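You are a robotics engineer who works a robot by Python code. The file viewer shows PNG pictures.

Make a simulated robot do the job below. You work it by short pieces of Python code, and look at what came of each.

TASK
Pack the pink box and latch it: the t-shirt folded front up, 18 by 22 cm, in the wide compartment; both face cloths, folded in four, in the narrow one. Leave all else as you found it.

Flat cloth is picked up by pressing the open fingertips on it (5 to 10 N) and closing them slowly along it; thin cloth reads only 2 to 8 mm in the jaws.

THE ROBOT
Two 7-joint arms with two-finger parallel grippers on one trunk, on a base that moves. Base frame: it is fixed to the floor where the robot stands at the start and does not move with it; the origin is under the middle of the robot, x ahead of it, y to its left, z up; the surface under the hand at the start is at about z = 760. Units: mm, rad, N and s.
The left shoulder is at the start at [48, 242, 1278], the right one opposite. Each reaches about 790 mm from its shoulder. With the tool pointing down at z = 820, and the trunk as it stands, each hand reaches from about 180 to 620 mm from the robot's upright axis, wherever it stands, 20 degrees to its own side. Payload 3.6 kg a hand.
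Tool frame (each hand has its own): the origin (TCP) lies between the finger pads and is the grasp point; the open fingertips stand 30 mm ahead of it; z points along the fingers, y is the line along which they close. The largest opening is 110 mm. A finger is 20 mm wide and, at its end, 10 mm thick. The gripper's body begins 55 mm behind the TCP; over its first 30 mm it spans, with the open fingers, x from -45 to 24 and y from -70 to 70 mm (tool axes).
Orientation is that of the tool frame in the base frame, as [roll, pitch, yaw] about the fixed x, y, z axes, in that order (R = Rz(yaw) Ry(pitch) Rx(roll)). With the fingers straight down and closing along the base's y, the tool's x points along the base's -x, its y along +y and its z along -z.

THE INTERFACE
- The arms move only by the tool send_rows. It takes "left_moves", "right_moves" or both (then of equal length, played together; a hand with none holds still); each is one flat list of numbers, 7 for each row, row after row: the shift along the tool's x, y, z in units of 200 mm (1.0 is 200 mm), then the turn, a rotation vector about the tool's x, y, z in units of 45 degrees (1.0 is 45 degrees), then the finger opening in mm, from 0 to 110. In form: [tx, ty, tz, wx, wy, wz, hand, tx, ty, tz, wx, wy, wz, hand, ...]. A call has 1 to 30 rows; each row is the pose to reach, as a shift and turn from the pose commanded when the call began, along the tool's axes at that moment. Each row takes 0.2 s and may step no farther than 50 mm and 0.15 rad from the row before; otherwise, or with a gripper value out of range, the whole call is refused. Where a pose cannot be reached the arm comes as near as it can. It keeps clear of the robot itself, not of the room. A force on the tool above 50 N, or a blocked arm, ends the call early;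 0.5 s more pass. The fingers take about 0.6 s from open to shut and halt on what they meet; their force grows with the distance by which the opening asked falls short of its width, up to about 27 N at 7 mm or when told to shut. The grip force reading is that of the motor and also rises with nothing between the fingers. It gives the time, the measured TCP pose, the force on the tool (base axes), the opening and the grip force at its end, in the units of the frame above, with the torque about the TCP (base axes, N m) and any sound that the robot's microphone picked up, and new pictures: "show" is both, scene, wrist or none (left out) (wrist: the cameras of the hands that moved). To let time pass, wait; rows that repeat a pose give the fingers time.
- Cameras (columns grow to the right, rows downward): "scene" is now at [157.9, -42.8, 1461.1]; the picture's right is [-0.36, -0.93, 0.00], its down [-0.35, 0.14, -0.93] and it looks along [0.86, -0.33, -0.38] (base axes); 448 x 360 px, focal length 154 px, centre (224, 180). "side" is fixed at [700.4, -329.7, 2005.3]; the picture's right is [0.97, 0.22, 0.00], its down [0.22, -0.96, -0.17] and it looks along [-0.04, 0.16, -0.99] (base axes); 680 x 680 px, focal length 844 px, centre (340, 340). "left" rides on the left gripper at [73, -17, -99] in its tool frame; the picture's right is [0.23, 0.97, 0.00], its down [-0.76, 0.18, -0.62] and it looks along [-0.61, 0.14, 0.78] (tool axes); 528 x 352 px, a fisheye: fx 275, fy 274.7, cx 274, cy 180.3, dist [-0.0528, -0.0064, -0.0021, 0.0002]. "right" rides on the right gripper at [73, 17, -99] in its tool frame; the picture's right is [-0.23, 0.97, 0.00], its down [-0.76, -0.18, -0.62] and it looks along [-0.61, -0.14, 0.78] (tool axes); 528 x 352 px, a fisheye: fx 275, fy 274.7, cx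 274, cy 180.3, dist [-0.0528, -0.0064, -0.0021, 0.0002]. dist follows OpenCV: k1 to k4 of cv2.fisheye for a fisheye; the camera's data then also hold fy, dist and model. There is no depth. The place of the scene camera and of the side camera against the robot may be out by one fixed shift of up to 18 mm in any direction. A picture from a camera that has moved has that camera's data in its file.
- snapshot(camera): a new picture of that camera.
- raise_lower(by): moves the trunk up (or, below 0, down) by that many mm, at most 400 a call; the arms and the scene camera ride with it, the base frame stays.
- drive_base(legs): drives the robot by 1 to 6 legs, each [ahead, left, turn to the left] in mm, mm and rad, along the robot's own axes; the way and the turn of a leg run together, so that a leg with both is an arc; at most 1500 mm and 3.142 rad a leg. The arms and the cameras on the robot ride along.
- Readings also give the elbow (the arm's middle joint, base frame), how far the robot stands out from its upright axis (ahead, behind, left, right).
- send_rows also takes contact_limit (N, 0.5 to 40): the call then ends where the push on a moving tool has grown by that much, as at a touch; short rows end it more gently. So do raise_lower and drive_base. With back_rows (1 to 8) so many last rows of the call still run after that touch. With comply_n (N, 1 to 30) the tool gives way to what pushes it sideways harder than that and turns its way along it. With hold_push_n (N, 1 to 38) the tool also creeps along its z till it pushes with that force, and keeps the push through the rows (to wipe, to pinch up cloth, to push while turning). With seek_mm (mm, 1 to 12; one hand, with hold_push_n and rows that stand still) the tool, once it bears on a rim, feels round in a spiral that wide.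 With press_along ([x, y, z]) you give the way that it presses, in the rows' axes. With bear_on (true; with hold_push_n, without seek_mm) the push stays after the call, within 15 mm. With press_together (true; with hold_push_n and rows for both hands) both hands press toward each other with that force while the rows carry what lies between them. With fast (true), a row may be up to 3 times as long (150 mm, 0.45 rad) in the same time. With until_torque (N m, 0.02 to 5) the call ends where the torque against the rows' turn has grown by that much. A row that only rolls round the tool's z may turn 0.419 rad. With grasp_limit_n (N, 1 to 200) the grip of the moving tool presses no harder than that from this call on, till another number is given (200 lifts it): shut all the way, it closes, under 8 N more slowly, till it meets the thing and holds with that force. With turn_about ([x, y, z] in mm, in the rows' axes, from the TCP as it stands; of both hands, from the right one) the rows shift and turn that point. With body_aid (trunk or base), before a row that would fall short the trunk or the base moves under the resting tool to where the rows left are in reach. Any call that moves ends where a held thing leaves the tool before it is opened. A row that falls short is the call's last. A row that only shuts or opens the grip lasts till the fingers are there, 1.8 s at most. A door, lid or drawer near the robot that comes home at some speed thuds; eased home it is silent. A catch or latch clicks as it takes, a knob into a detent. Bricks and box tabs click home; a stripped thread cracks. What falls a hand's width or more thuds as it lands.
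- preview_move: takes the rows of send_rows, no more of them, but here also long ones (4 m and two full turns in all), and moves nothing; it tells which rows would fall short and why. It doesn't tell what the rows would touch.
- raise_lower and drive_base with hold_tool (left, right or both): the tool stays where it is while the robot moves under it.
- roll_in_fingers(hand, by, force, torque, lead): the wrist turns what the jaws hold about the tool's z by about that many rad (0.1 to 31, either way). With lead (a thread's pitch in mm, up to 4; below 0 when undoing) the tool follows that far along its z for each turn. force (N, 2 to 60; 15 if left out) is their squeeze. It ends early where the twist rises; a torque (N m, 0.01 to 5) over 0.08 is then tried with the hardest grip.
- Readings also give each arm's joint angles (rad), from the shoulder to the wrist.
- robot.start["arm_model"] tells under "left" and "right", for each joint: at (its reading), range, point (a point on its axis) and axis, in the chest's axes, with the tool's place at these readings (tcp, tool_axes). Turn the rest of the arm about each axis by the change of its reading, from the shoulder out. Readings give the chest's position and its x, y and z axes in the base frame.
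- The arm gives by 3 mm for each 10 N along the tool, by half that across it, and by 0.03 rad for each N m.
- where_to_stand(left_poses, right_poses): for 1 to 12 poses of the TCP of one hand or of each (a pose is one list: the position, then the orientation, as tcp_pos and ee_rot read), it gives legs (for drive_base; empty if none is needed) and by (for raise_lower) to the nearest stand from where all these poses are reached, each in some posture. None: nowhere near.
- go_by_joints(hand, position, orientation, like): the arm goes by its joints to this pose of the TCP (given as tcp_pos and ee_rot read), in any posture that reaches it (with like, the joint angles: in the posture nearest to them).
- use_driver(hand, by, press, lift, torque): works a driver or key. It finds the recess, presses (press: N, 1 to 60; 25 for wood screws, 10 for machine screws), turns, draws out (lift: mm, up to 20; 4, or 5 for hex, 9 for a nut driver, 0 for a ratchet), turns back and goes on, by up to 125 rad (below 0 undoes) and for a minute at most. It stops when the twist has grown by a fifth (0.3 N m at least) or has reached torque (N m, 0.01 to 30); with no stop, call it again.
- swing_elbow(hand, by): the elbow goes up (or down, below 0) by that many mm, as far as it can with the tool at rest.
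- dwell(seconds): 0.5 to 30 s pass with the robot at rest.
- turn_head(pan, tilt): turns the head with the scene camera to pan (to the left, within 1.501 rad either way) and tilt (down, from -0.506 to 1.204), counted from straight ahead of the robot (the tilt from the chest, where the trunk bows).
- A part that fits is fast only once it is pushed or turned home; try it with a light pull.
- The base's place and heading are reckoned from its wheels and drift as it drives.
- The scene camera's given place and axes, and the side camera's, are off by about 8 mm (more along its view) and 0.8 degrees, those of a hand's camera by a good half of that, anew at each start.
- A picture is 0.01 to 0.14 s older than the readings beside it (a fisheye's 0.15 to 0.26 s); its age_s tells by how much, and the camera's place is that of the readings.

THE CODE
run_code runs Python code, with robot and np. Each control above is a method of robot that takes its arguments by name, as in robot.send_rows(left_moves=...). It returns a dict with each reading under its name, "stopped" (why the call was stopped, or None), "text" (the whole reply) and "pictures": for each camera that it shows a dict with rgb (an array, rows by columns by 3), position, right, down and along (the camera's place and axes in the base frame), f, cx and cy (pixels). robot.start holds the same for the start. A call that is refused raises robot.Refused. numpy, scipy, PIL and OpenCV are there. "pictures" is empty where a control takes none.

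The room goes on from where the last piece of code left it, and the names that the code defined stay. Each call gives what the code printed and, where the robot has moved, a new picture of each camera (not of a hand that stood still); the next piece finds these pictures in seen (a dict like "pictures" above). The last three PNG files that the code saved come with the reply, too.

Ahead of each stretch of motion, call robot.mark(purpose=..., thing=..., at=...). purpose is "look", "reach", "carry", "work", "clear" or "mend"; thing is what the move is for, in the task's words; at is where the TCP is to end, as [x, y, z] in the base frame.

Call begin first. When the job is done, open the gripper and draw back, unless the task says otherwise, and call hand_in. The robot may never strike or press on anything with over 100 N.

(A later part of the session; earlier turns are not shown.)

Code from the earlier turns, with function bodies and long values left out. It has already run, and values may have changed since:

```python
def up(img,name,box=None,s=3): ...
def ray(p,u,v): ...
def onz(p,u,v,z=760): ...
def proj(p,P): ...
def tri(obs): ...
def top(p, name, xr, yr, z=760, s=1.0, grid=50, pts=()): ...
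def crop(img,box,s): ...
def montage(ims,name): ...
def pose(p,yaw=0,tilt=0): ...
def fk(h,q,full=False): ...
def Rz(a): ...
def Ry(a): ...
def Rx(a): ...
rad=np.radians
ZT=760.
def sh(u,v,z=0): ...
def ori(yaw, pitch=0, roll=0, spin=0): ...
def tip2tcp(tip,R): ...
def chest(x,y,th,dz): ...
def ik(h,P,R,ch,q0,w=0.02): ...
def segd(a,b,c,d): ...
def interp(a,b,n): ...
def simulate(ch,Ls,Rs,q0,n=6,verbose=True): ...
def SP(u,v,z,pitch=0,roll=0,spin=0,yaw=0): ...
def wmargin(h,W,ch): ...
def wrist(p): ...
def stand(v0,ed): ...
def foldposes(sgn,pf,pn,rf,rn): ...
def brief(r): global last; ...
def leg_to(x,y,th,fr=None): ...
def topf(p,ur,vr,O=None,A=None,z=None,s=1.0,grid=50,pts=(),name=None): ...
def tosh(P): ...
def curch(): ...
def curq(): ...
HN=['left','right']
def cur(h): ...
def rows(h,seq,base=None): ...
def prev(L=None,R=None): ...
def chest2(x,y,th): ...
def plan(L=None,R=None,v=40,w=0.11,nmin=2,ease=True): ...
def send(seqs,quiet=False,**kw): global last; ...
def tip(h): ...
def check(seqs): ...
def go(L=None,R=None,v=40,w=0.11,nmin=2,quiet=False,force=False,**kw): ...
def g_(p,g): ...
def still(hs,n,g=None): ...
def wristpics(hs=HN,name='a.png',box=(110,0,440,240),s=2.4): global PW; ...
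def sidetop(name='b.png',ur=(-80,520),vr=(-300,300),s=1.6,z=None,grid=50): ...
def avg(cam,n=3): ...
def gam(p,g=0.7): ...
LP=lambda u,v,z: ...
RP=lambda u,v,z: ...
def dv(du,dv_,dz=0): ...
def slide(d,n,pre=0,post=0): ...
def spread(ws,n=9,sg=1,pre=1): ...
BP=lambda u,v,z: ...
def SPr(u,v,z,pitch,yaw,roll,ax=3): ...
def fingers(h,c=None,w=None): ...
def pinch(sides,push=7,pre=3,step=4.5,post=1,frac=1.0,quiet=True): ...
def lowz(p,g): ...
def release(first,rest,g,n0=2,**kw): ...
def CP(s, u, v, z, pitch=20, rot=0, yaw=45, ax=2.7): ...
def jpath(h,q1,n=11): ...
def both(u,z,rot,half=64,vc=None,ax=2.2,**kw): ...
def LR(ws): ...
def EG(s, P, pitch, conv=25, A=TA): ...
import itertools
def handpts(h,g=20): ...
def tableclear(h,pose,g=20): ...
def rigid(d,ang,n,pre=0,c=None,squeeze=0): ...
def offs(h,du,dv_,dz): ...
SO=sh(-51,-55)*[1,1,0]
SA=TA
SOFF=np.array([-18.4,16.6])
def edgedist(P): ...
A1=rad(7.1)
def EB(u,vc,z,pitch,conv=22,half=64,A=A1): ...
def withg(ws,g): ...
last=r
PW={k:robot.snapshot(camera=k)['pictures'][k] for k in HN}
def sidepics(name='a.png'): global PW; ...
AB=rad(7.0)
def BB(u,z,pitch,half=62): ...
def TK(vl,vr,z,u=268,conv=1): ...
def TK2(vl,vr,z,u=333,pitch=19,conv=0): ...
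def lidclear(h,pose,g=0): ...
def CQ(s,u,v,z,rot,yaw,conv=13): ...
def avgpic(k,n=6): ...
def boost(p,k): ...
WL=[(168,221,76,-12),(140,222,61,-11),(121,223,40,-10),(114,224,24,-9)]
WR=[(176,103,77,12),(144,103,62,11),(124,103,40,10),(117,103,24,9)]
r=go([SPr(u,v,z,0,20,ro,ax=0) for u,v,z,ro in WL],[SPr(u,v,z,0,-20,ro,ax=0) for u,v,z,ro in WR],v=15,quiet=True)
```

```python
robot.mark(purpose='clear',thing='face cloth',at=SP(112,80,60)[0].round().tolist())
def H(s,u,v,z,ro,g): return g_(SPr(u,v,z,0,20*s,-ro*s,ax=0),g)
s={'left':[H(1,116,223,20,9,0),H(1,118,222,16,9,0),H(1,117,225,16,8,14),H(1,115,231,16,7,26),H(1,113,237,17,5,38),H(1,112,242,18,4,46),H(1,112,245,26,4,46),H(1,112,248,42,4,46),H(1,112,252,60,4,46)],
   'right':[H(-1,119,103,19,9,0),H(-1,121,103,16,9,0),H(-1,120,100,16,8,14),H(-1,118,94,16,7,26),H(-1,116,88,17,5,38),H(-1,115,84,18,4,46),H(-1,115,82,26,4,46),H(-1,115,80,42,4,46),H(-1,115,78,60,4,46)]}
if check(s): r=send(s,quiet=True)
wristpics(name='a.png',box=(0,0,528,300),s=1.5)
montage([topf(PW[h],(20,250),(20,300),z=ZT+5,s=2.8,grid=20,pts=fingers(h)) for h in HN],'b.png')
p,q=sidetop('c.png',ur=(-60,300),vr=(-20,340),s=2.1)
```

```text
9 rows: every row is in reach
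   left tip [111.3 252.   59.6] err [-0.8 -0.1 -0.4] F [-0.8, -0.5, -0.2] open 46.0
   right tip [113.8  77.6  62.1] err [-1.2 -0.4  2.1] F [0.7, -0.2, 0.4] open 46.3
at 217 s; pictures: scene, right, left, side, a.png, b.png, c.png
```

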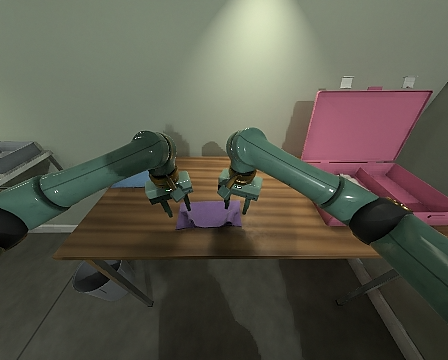

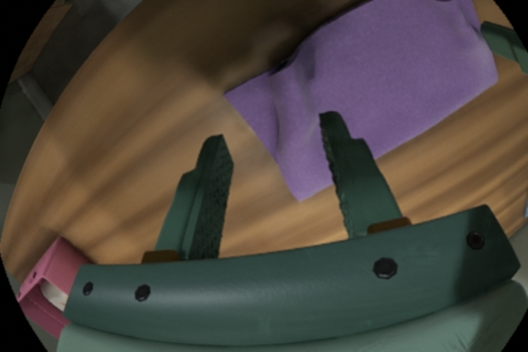

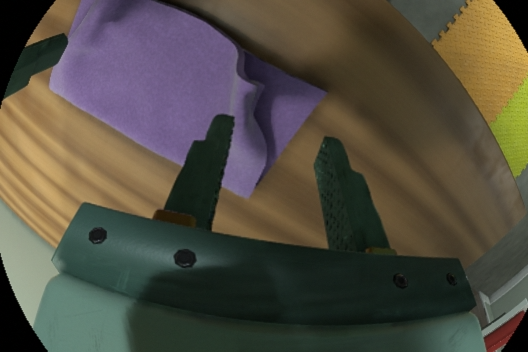

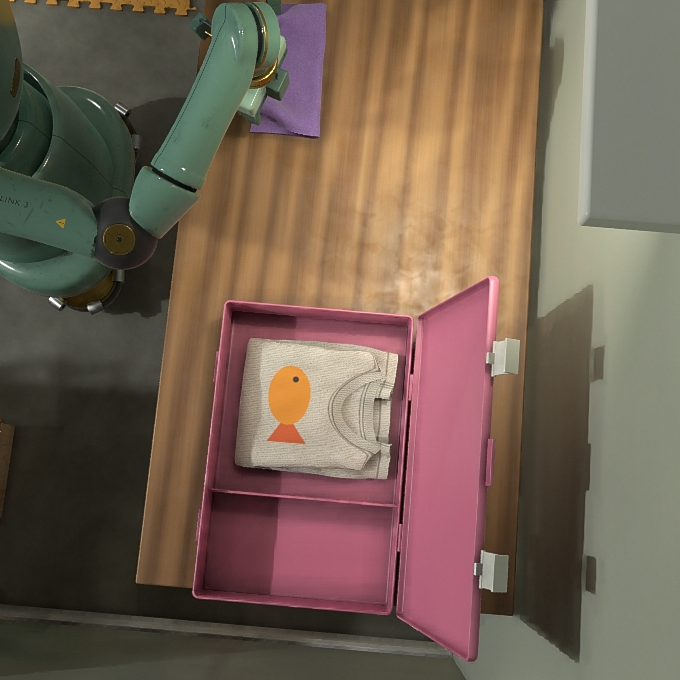

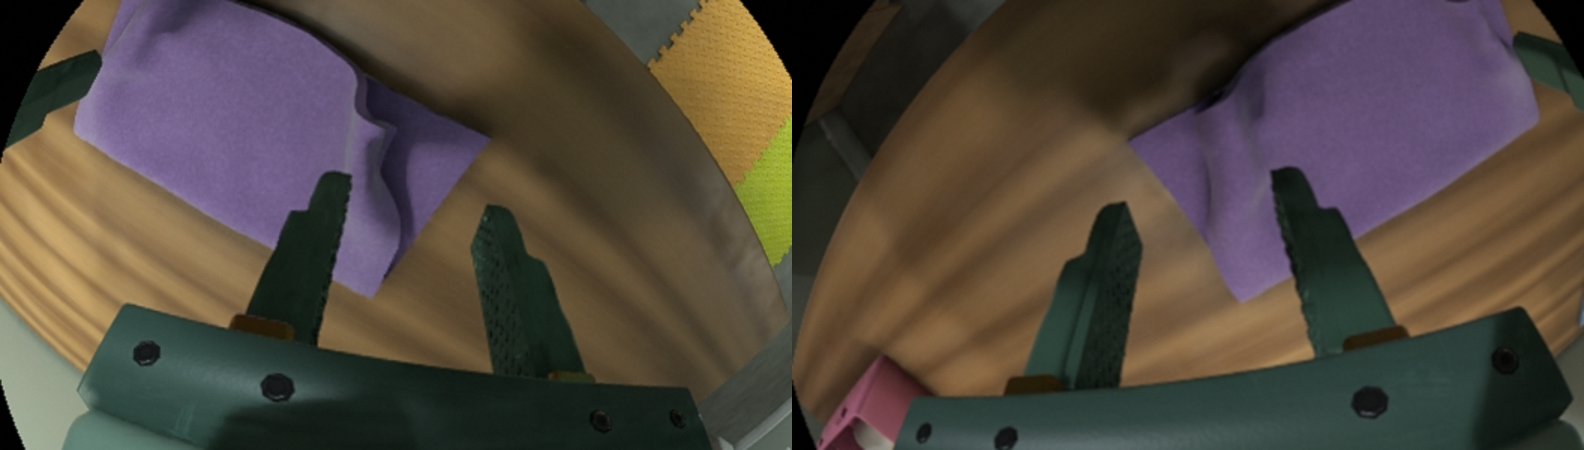

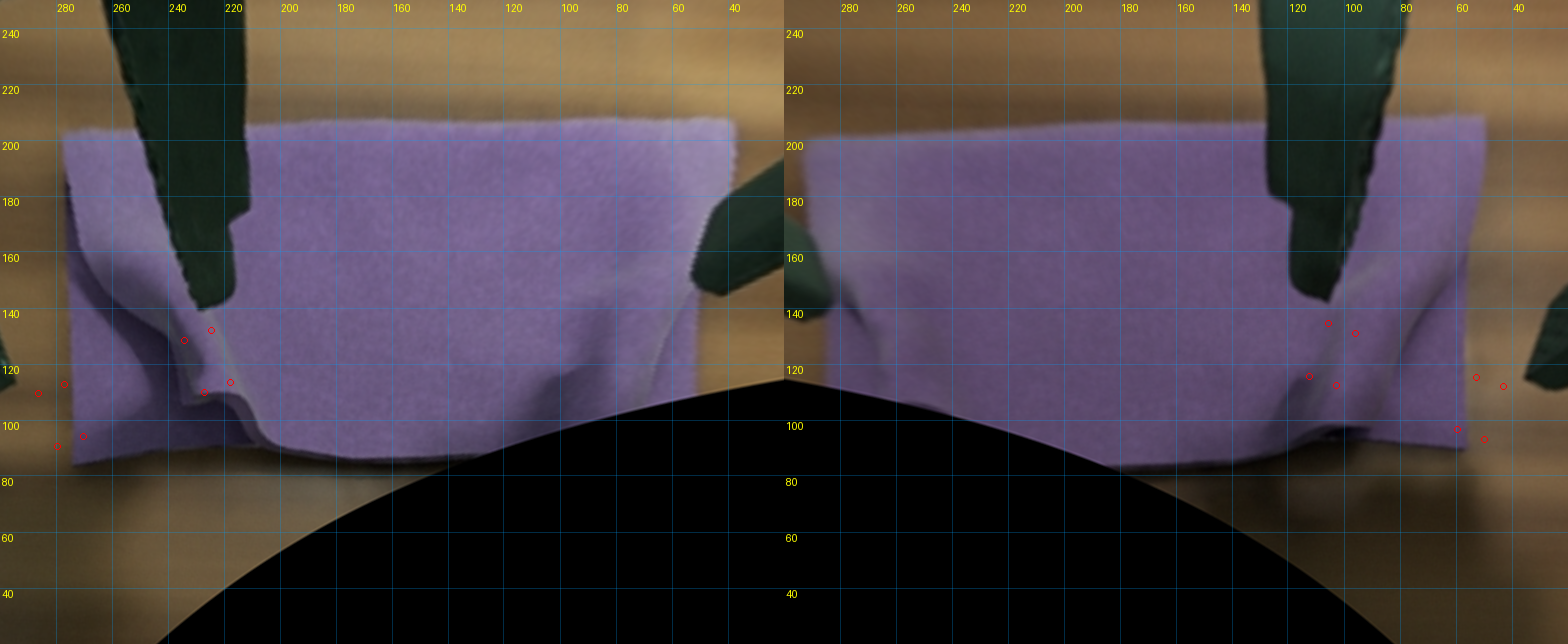

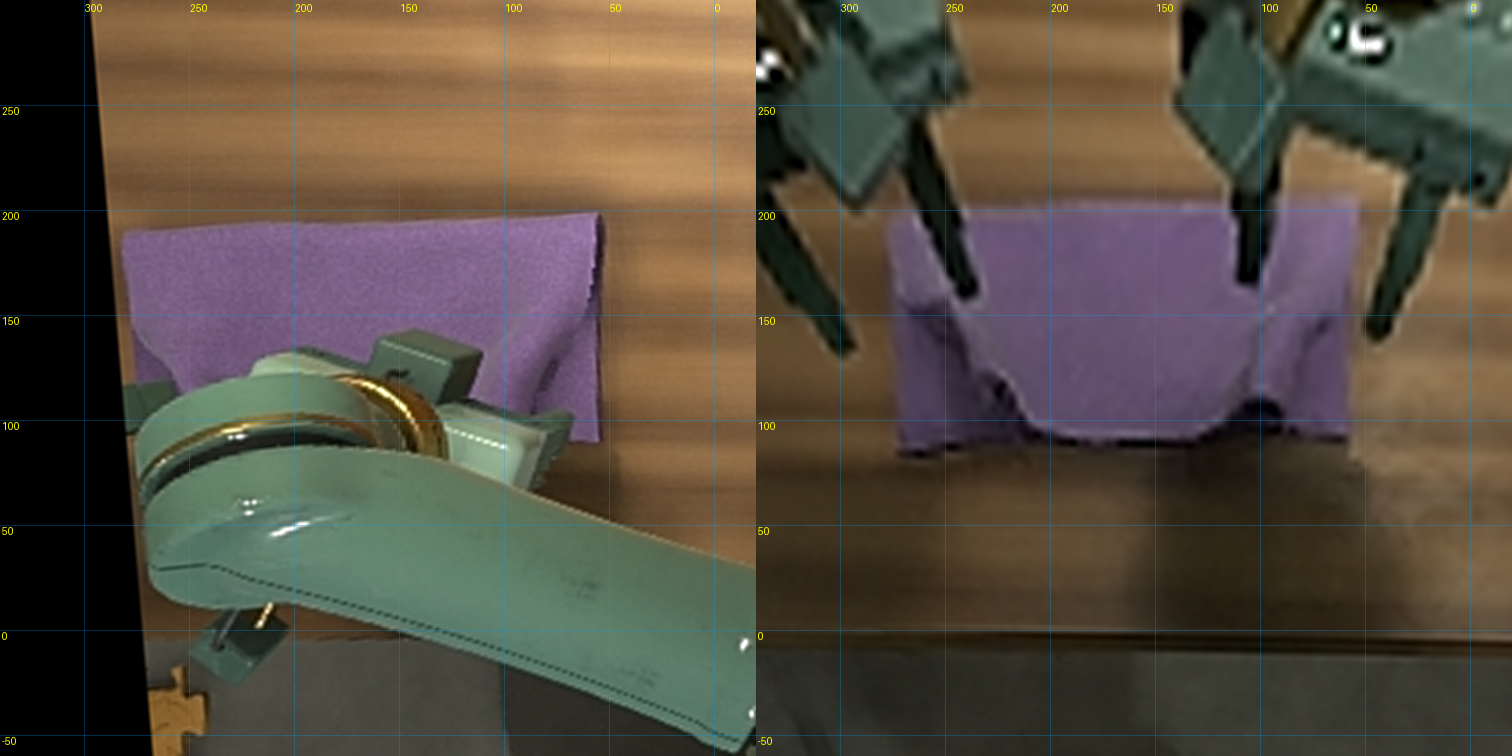

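```python
robot.mark(purpose='reach',thing='face cloth',at=SP(142,166,7)[0].round().tolist())
r=go([g_(SP(108,315,90,8,-5,0,6),46),g_(SP(100,375,120,15,-5,0,-10),46)],[g_(SP(130,125,62,0,2,0,-8),56),g_(SP(142,166,45,0,0,0,1.5),60)],v=26,quiet=True)
wristpics(name='a.png',box=(0,0,528,300),s=1.5)
montage([topf(PW[h],(40,250),(30,310),z=ZT+5,s=2.8,grid=20,pts=fingers(h)) for h in HN],'b.png')
```

```text
7 rows: every row is in reach
   left tip [101.8 374.8 121.8] err [1.9 0.  1.8] F [-0.4, -0.3, 0.1] open 46.0
   right tip [142.8 164.8  44.8] err [ 1.1 -1.1 -0.2] F [0.6, 0.1, -0.7] open 60.4
at 220 s; pictures: scene, right, left, side, a.png, b.png
```

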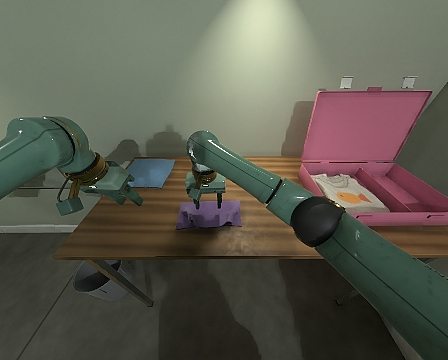

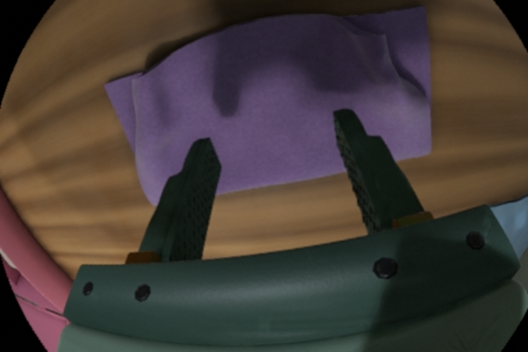

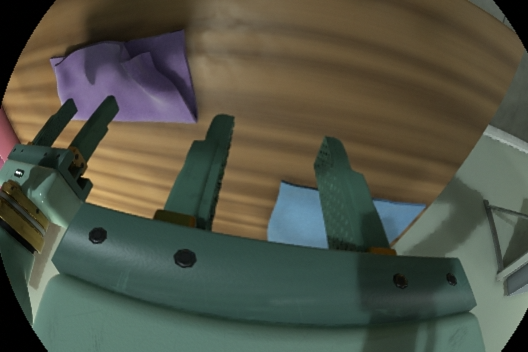

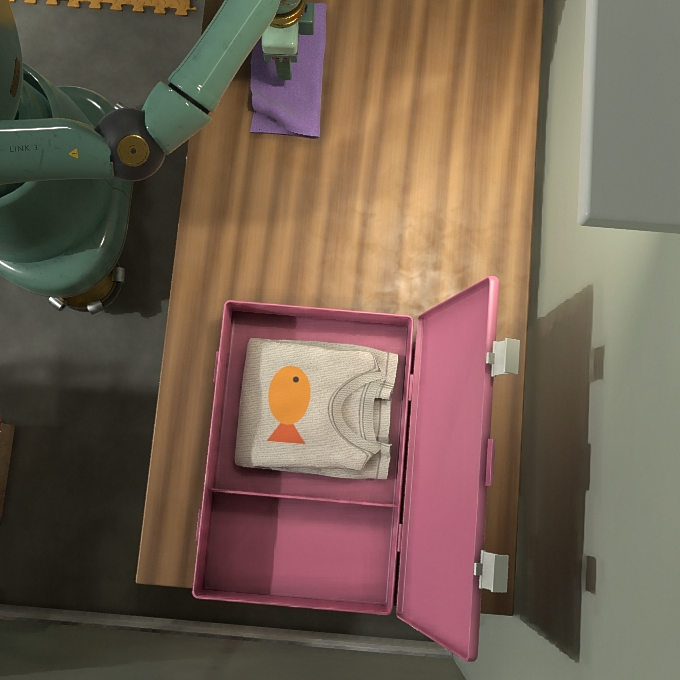

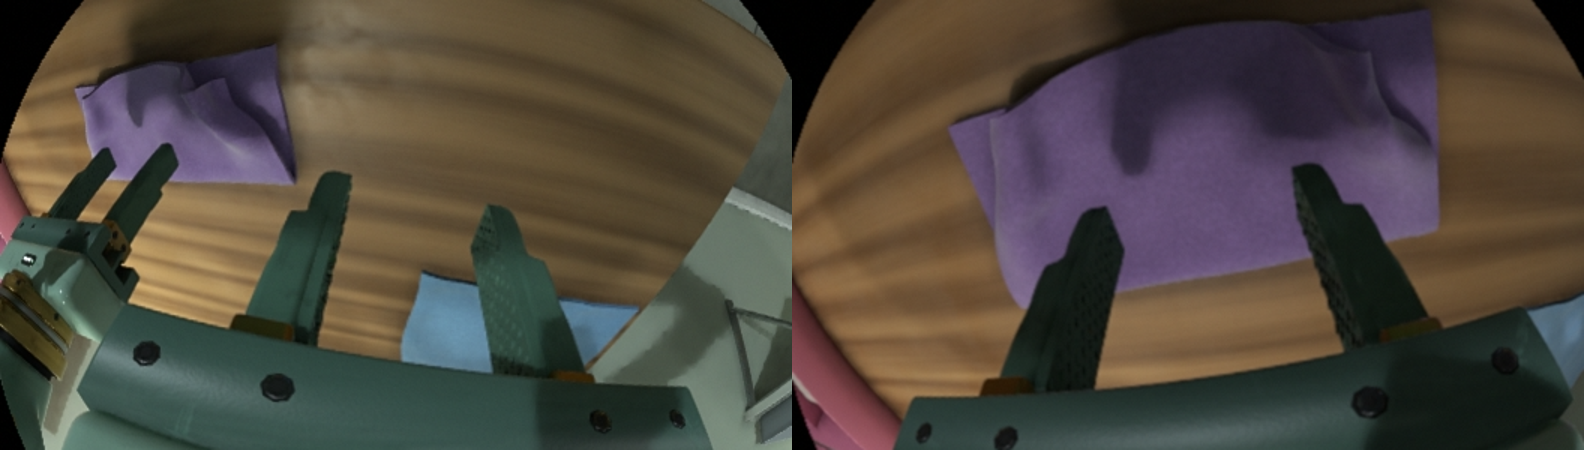

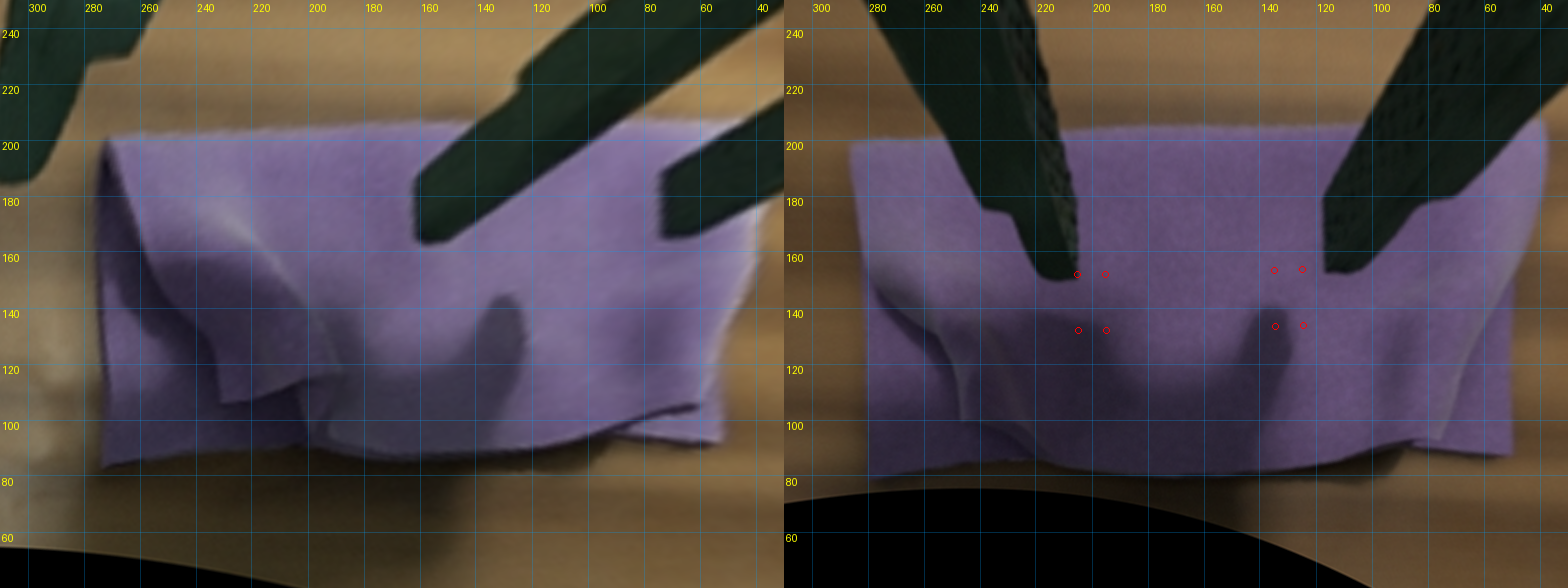

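```python
r=go(R=[g_(SP(143,165,11,0,0,0,1),60)],v=14,quiet=True)
robot.mark(purpose='work',thing='face cloth',at=SP(143,165,125)[0].round().tolist())
r=pinch({'right':1},push=7,pre=3,post=2,frac=0,step=5)
print(r['right_gripper_force'])
wristpics(name='a.png',box=(0,0,528,300),s=1.5)
if r['right_opening']>7:
    r=go(R=[SP(143,165,125,0,0,0,1)],v=16,quiet=True)
    wristpics(name='b.png',box=(0,0,528,300),s=1.5)
```

```text
3 rows: every row is in reach
   right tip [144.8 166.2  11. ] err [1.5 1.5 0. ] F [0.0, -0.2, -0.6] open 57.1
   right tip [144.1 166.9   7.7] err [-1.   0.5 -3.3] F [0.1, 1.6, 6.1] open 9.5
27.5
9 rows: every row is in reach
   right tip [143.4 164.2 122. ] err [ 0.5 -0.7 -3. ] F [-0.3, 0.2, 0.0] open 9.1
at 229 s; pictures: scene, right, side, a.png, b.png
```

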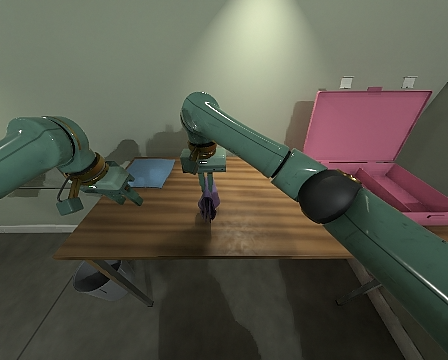

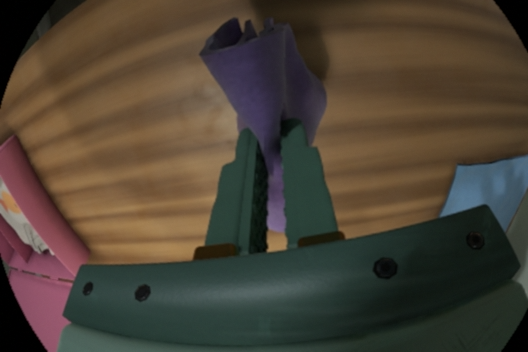

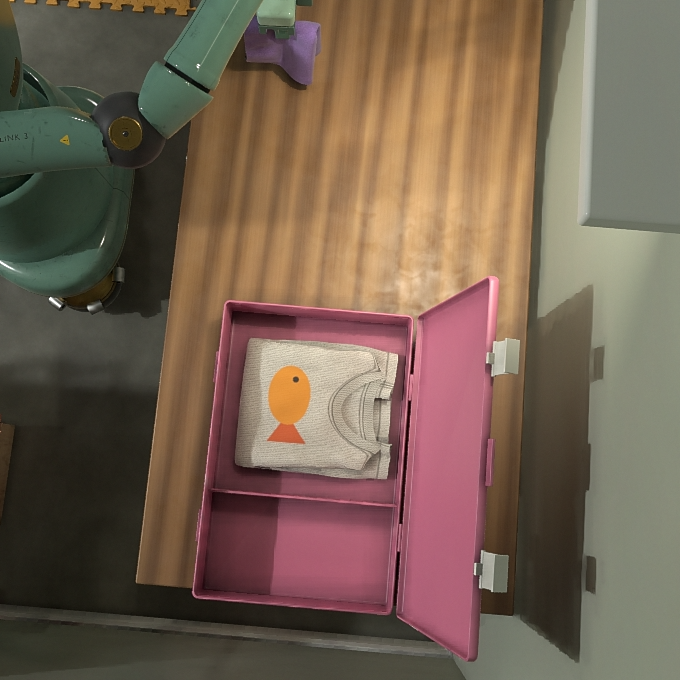

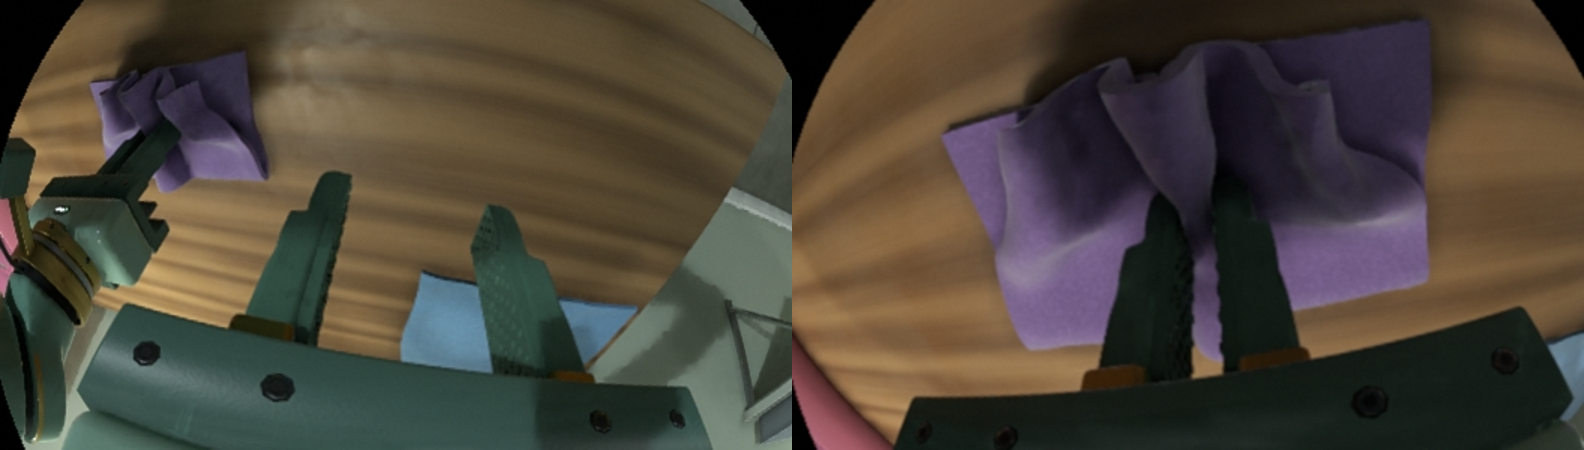

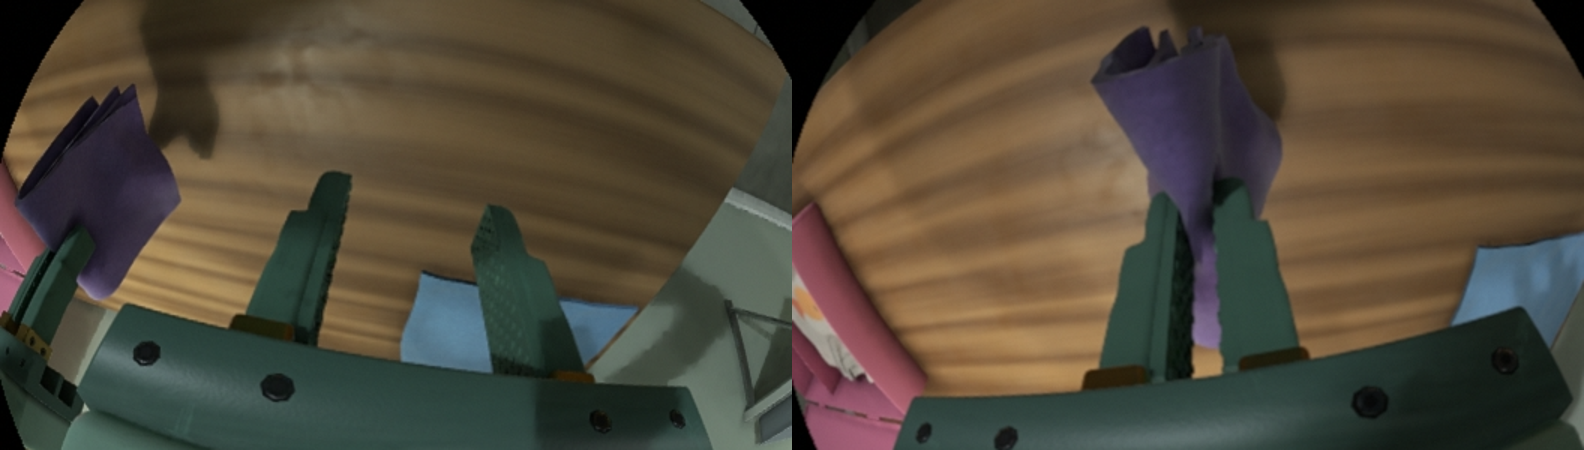

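```python
pr=avgpic('right',2); pl=avgpic('left',2); sc=avgpic('scene',3); sd=avgpic('side',1)
montage([crop(boost(pr,2),(180,0,360,240),3),crop(boost(pl,2),(0,40,140,220),4),crop(boost(sc,1.8),(185,170,235,235),11)],'a.png')
print(A1,AB,SA,SOFF)
O=SO+Rz(SA)@np.array([SOFF[0],SOFF[1],0])
montage([topf(sd,(50,400),(-680,-200),O=O,s=1.6,z=ZT+69,grid=50),topf(sd,(50,400),(-680,-200),O=O,s=1.6,z=ZT+4,grid=50)],'b.png')
```

```text
0.12391837689159739 0.12217304763960307 0.143116998663535 [-18.4  16.6]
at 229 s; pictures: a.png, b.png
```

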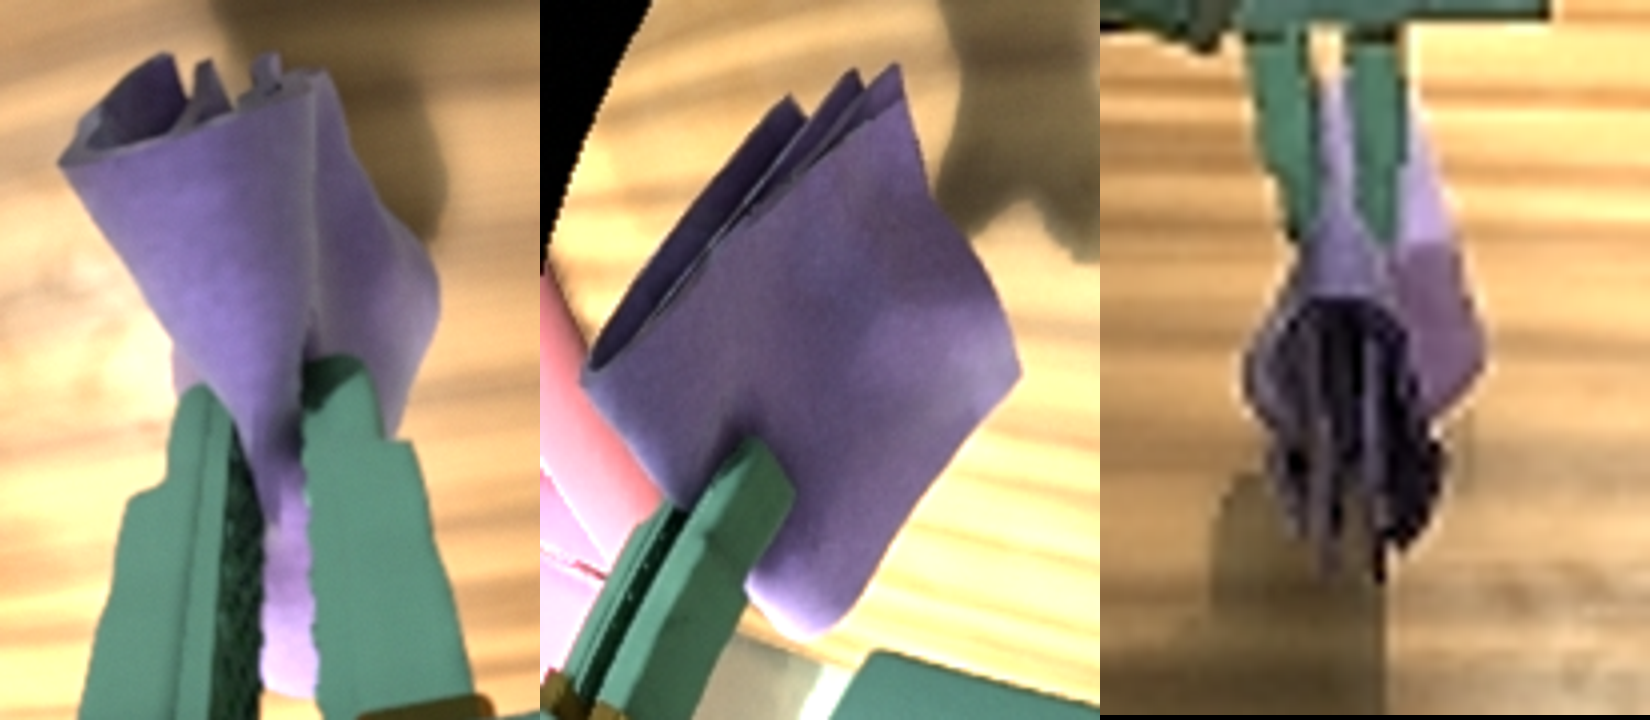

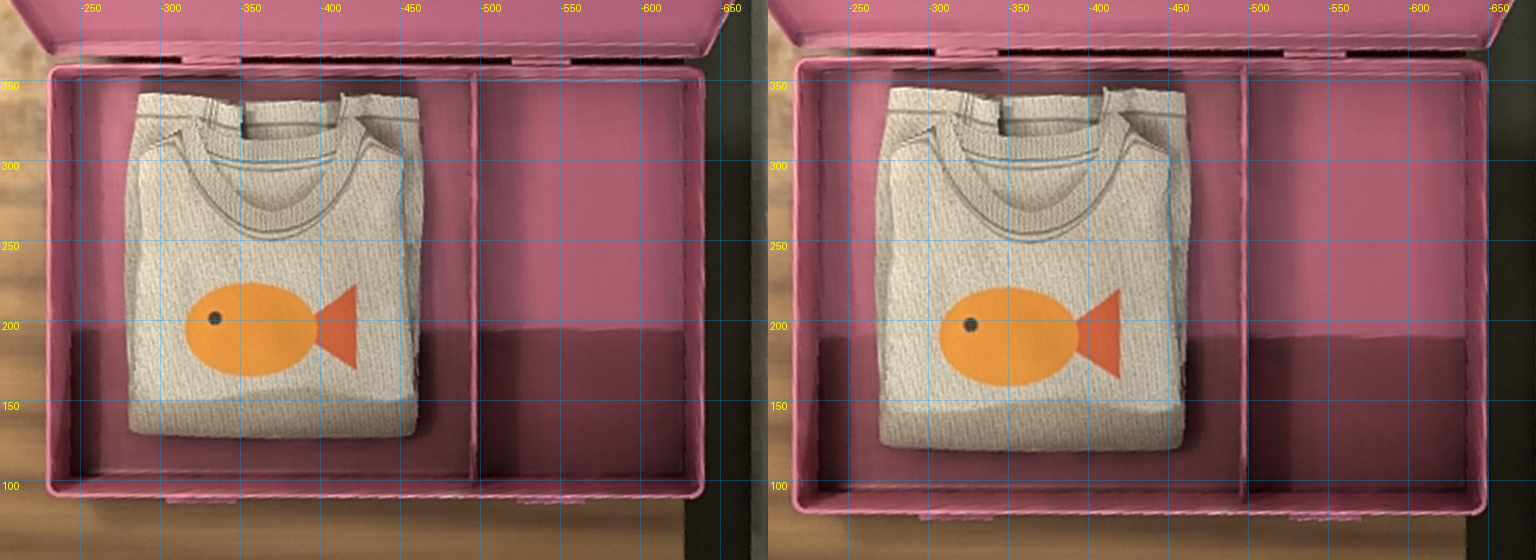

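```python
bs=sh(-298,-183); thb=A1-rad(16.5)
def frombox(pose):
    x,y,t=last['robot x, y, heading']; Q=Rz(t-thb)
    return (np.array([x,y,0])+Q@(pose[0]-np.array([bs[0],bs[1],0])),Q@pose[1])
def NB(u,v,z,p,A=None): return EG(-1,sh(u,v,z),p,0,AB if A is None else A)
carry=frombox(NB(215,-560,205,22))
print(tosh(carry[0]))
ch=curch(); 
q1=simulate(ch,[],[carry],curq())
x,y,t=last['robot x, y, heading']; chb=(np.array([bs[0],bs[1],0])+Rz(thb-t)@(ch[0]-np.array([x,y,0])),Rz(thb-t)@ch[1])
path=[NB(280,-565,150,30),NB(275,-565,95,30),NB(190,-565,46,30),NB(143,-565,34,30)]
simulate(chb,[],path,q1); print([lidclear('right',a) for a in path])
print('left tip there',tosh(np.array([bs[0],bs[1],0])+Rz(thb-t)@(tip('left')-np.array([x,y,0]))))
s=plan(None,[carry],v=30,w=0.11); check(s)
```

```text
[145.216 -93.636 232.816]
0 gap 262 l err 0 q [ 1.45  0.99 -0.94  2.01  2.07 -2.07  1.46] elb [165. 669. 995.] | r err 0 q [ 1.45  0.52 -0.58  1.8   2.3  -2.84  0.23] elb [ 355. -185.  968.]
0 gap 474 l err 0 q [ 1.45  0.99 -0.94  2.01  2.07 -2.07  1.46] elb [489. 295. 995.] | r err 0 q [ 1.16  0.05 -0.11  1.68  1.43 -2.73 -0.44] elb [ 444. -450.  878.]
1 gap 473 l err 0 q [ 1.45  0.99 -0.94  2.01  2.07 -2.07  1.46] elb [489. 295. 995.] | r err 0 q [ 1.03  0.09 -0.15  1.72  1.23 -2.46 -0.64] elb [ 415. -458.  845.]
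2 gap 476 l err 0 q [ 1.45  0.99 -0.94  2.01  2.07 -2.07  1.46] elb [489. 295. 995.] | r err 0 q [ 0.73  0.15 -0.08  2.06  1.32 -2.54 -0.59] elb [ 339. -465.  788.]
3 gap 483 l err 0 q [ 1.45  0.99 -0.94  2.01  2.07 -2.07  1.46] elb [489. 295. 995.] | r err 0 q [ 0.59  0.18 -0.03  2.22  1.41 -2.61 -0.53] elb [ 299. -471.  770.]
[np.float64(95.4), np.float64(88.3), np.float64(152.1), np.float64(199.1)]
left tip there [294.262 -98.206 121.899]
19 rows: every row is in reach
at 229 s; pictures: scene, side
```

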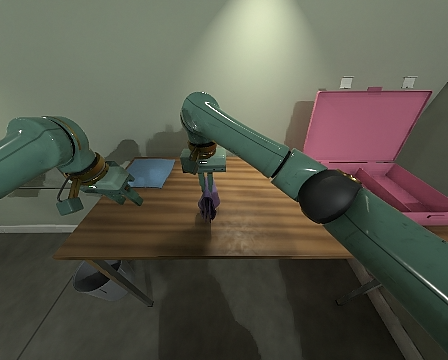

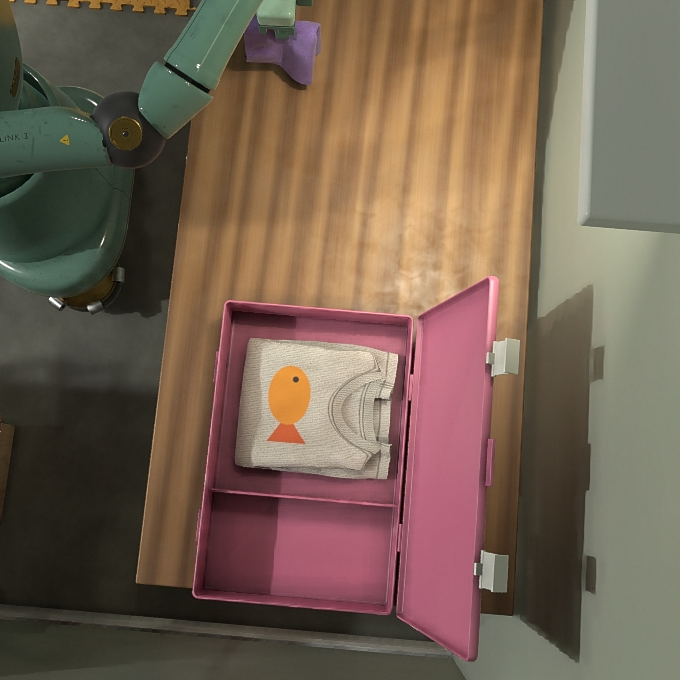

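```python
robot.mark(purpose='carry',thing='face cloth',at=NB(143,-565,34,30)[0].round().tolist())
carry=frombox(NB(250,-562,188,28))
r=go(R=[carry],v=30,w=0.11)
leg=leg_to(bs[0],bs[1],thb); print(leg)
brief(robot.drive_base(legs=[leg]))
print(tosh(tip('right')),tosh(np.array(last['right_elbow'])))
wristpics(name='a.png',box=(0,0,528,352),s=1.5)
sd=avgpic('side',1); sc=avgpic('scene',1)
montage([topf(PW['right'],(50,400),(-700,-420),s=2,z=ZT+69,grid=50,pts=fingers('right')),topf(PW['left'],(50,400),(-700,-200),s=2,z=ZT+69,grid=50)],'b.png')
```

```text
19 rows: every row is in reach
t 233.5 stopped None
 l pos [420.2, 474.2, 910.7] rot [-3.053, 0.257, 3.13] F [0.6, 0.4, 0.1] open 46.0 gf 0.1 q [ 1.46  0.99 -0.94  2.01  2.07 -2.07  1.47] elb [163. 667. 995.]
 r pos [566.7, 26.1, 975.2] rot [-2.656, 0.002, -1.168] F [-0.9, -0.3, -0.7] open 8.8 gf 27.1 q [ 1.43  0.54 -0.64  1.77  1.86 -2.4  -0.16] elb [ 350. -189.  958.]
 base [-75.5, 147.9, 0.122] chest [24.6, 159.5, 1059.2] out [653.0, 325.0, 565.0, 463.0]
 right joints allow a turn about the tool's z of: [3.316, -2.967]
   right tip [189.3 -82.3 188.7] err [-0.9  0.4  0.7] F [-0.9, -0.3, -0.7] open 8.8
[193.72181161919804, -282.42900710940035, -0.286060949687467]
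t 237.4 stopped None
 l pos [682.1, 34.7, 908.9] rot [-3.055, 0.257, 2.838] F [-0.6, 1.1, -0.3] open 46.0 gf 0.0 q [ 1.46  0.99 -0.94  2.01  2.07 -2.07  1.47] elb [494. 295. 995.]
 r pos [693.5, -436.5, 973.5] rot [-2.657, -0.001, -1.46] F [0.3, -0.1, -0.3] open 8.8 gf 27.2 q [ 1.43  0.54 -0.65  1.77  1.86 -2.4  -0.16] elb [ 427. -582.  962.]
 base [110.1, -138.8, -0.166] chest [212.3, -153.5, 1059.7] out [653.0, 304.0, 565.0, 463.0]
[ 249.281 -562.353  186.954] [ -49.44  -667.339  202.3  ]
at 238 s; pictures: scene, right, left, side, a.png, b.png
```

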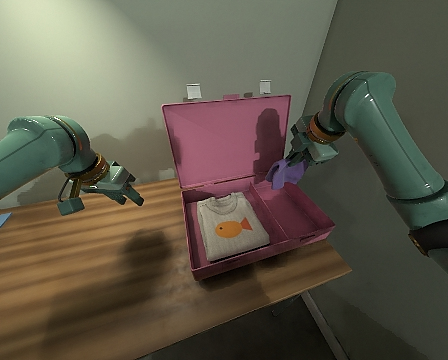

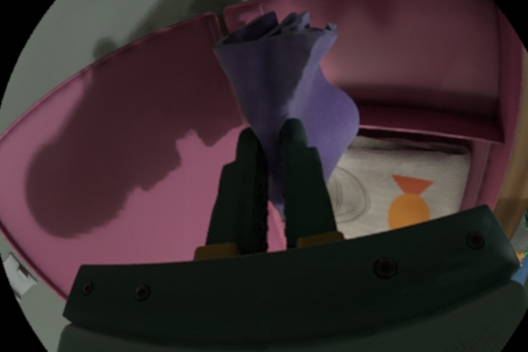

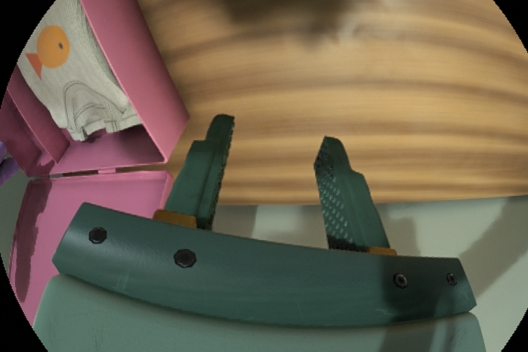

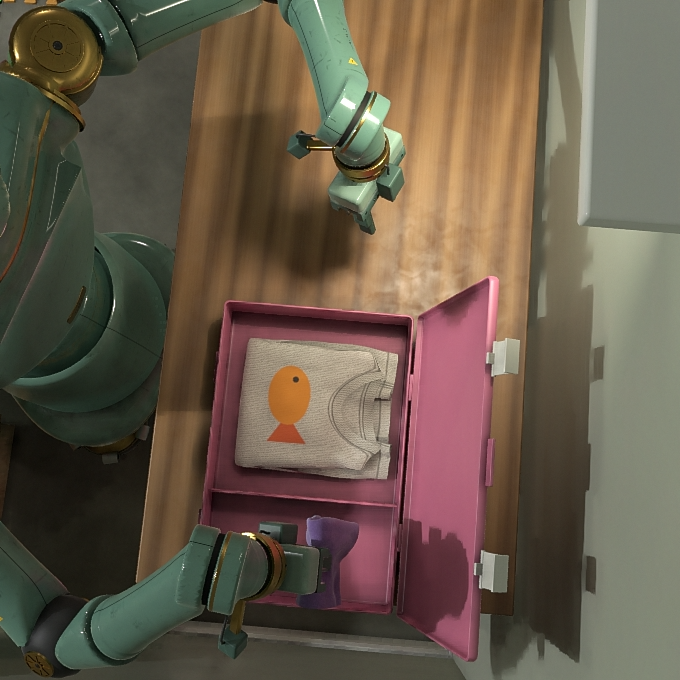

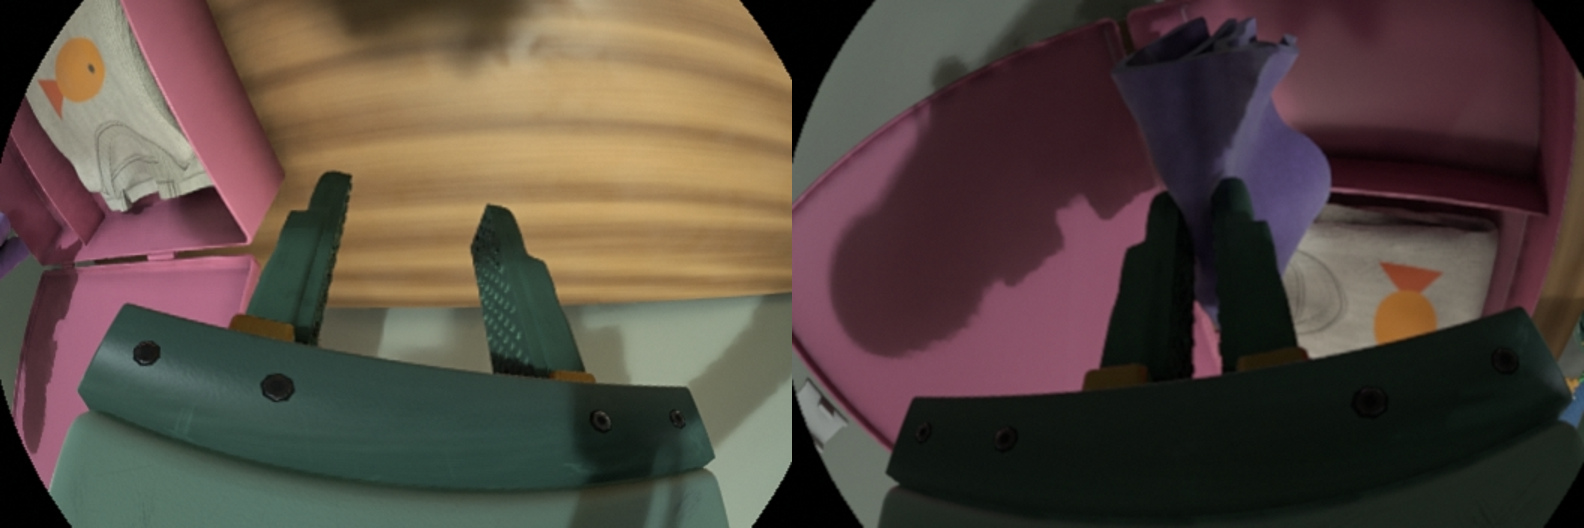

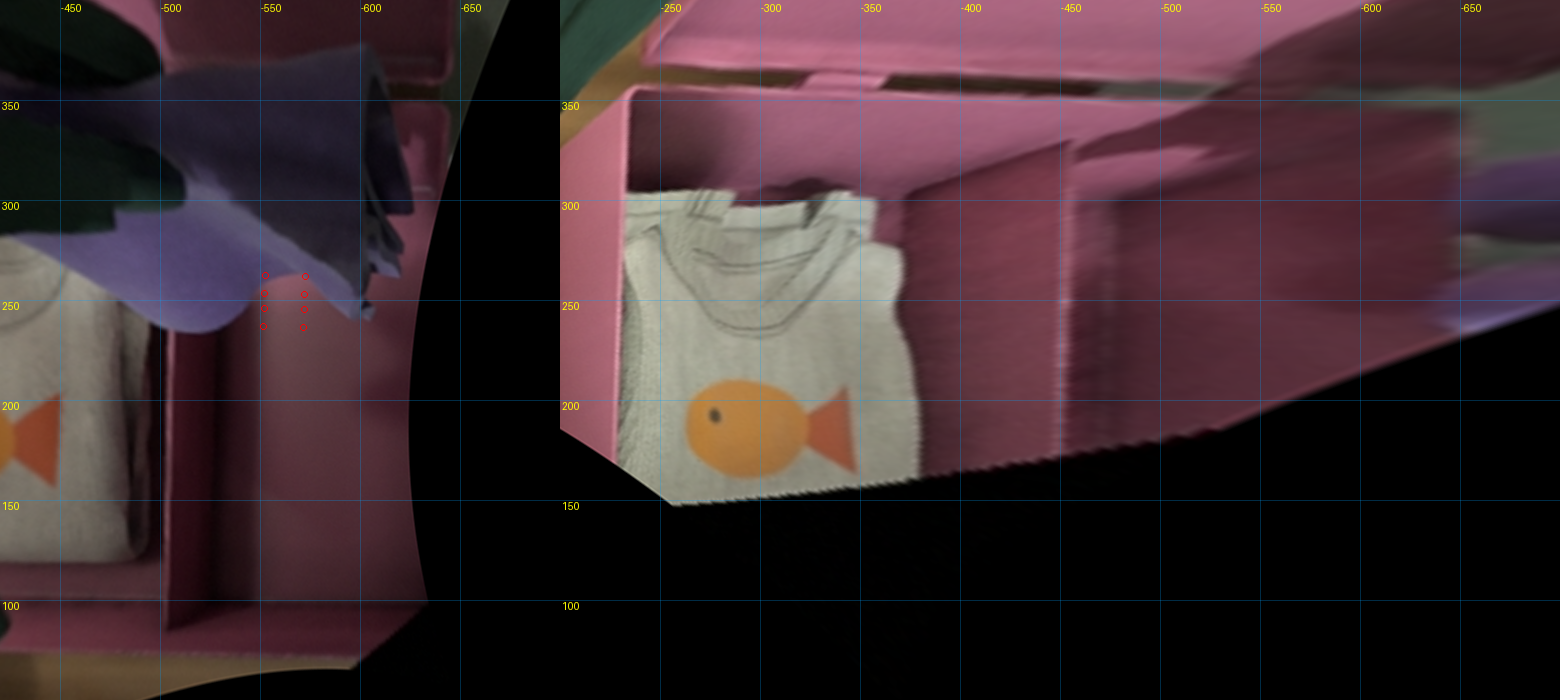

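```python
BX=dict(u0=71,u1=347,vr=-640,vd=-494,vl=-230)
def boxclear(h,pose,g=9):
    P=[]
    def box(xr,yr,zr,n): P.extend(itertools.product(np.linspace(*xr,n[0]),np.linspace(*yr,n[1]),np.linspace(*zr,n[2])))
    box((-24,24),(-68,68),(-55,-85),(3,18,5)); box((-30,30),(-63,63),(-85,-120),(3,10,5)); box((-52,-24),(-20,20),(-70,-115),(3,3,4))
    s=-1 if h=='left' else 1; box((53,95),(s*17-20,s*17+20),(-125,-85),(4,4,4))
    for s in (1,-1): box((-10,10),(s*g/2,s*(g/2+10)),(30,10),(2,2,6)); box((-10,10),(s*g/2,s*(g/2+16)),(10,-55),(2,2,18))
    Q=np.array([tosh(x) for x in pose[0]+np.array(P)@pose[1].T]); b=BX
    walls=[((b['u0'],b['vr'],0),(b['u0']+5,b['vl'],70)),((b['u1']-5,b['vr'],0),(b['u1'],b['vl'],70)),((b['u0'],b['vr'],0),(b['u1'],b['vr']+4,70)),((b['u0'],b['vd']-2,0),(b['u1'],b['vd']+2,54)),((b['u0'],b['vr'],0),(b['u1'],b['vl'],4))]
    return round(float(min(np.linalg.norm(np.maximum(0,np.maximum(np.array(lo)-Q,Q-np.array(hi))),axis=1).min() for lo,hi in walls)),1)
AB2=rad(6.8)
Rw=[NB(272,-567,140,30,AB2),NB(266,-567,97,31,AB2),NB(225,-566,68,32,AB2),NB(178,-565,50,32,AB2),NB(150,-564,41,31,AB2),NB(130,-564,36,30,AB2)]
s=plan(None,Rw,v=16,w=0.1); cl=[boxclear('right',a) for a in s['right']]; print(cl)
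if min(cl)>7 and check(s):
    r=send(s)
    print(tosh(np.array(last['right_elbow'])))
    pr=avgpic('right',2); sd=avgpic('side',1); sc=avgpic('scene',2)
    montage([crop(boost(pr,2),(60,0,480,260),2),crop(boost(sd,1.4),(190,470,410,630),3.2)],'a.png')
```

```text
[119.1, 110.4, 101.2, 91.7, 81.8, 71.8, 64.3, 60.7, 59.8, 59.4, 47.5, 32.7, 20.8, 14.8, 15.7, 19.0, 18.7, 9.3]
18 rows: every row is in reach
t 242.4 stopped None
 l pos [681.9, 35.7, 910.9] rot [-3.053, 0.26, 2.838] F [-0.3, 0.3, -1.0] open 46.0 gf 0.1 q [ 1.46  0.99 -0.94  2.02  2.07 -2.07  1.47] elb [490. 293. 995.]
 r pos [573.7, -455.2, 821.9] rot [-2.616, 0.002, -1.45] F [-0.2, -0.2, -0.6] open 8.8 gf 27.3 q [ 0.7   0.76 -0.41  2.28  1.44 -2.06 -0.36] elb [ 276. -620.  846.]
 base [110.0, -138.6, -0.166] chest [212.1, -153.8, 1060.4] out [564.0, 304.0, 565.0, 523.0]
 right joints allow a turn about the tool's z of: [3.316, -2.618]
   right tip [ 129.1 -563.6   35.9] err [-1.   0.2 -0.1] F [-0.2, -0.2, -0.6] open 8.8
[-203.722 -683.499   86.1  ]
at 242 s; pictures: scene, right, side, a.png
```

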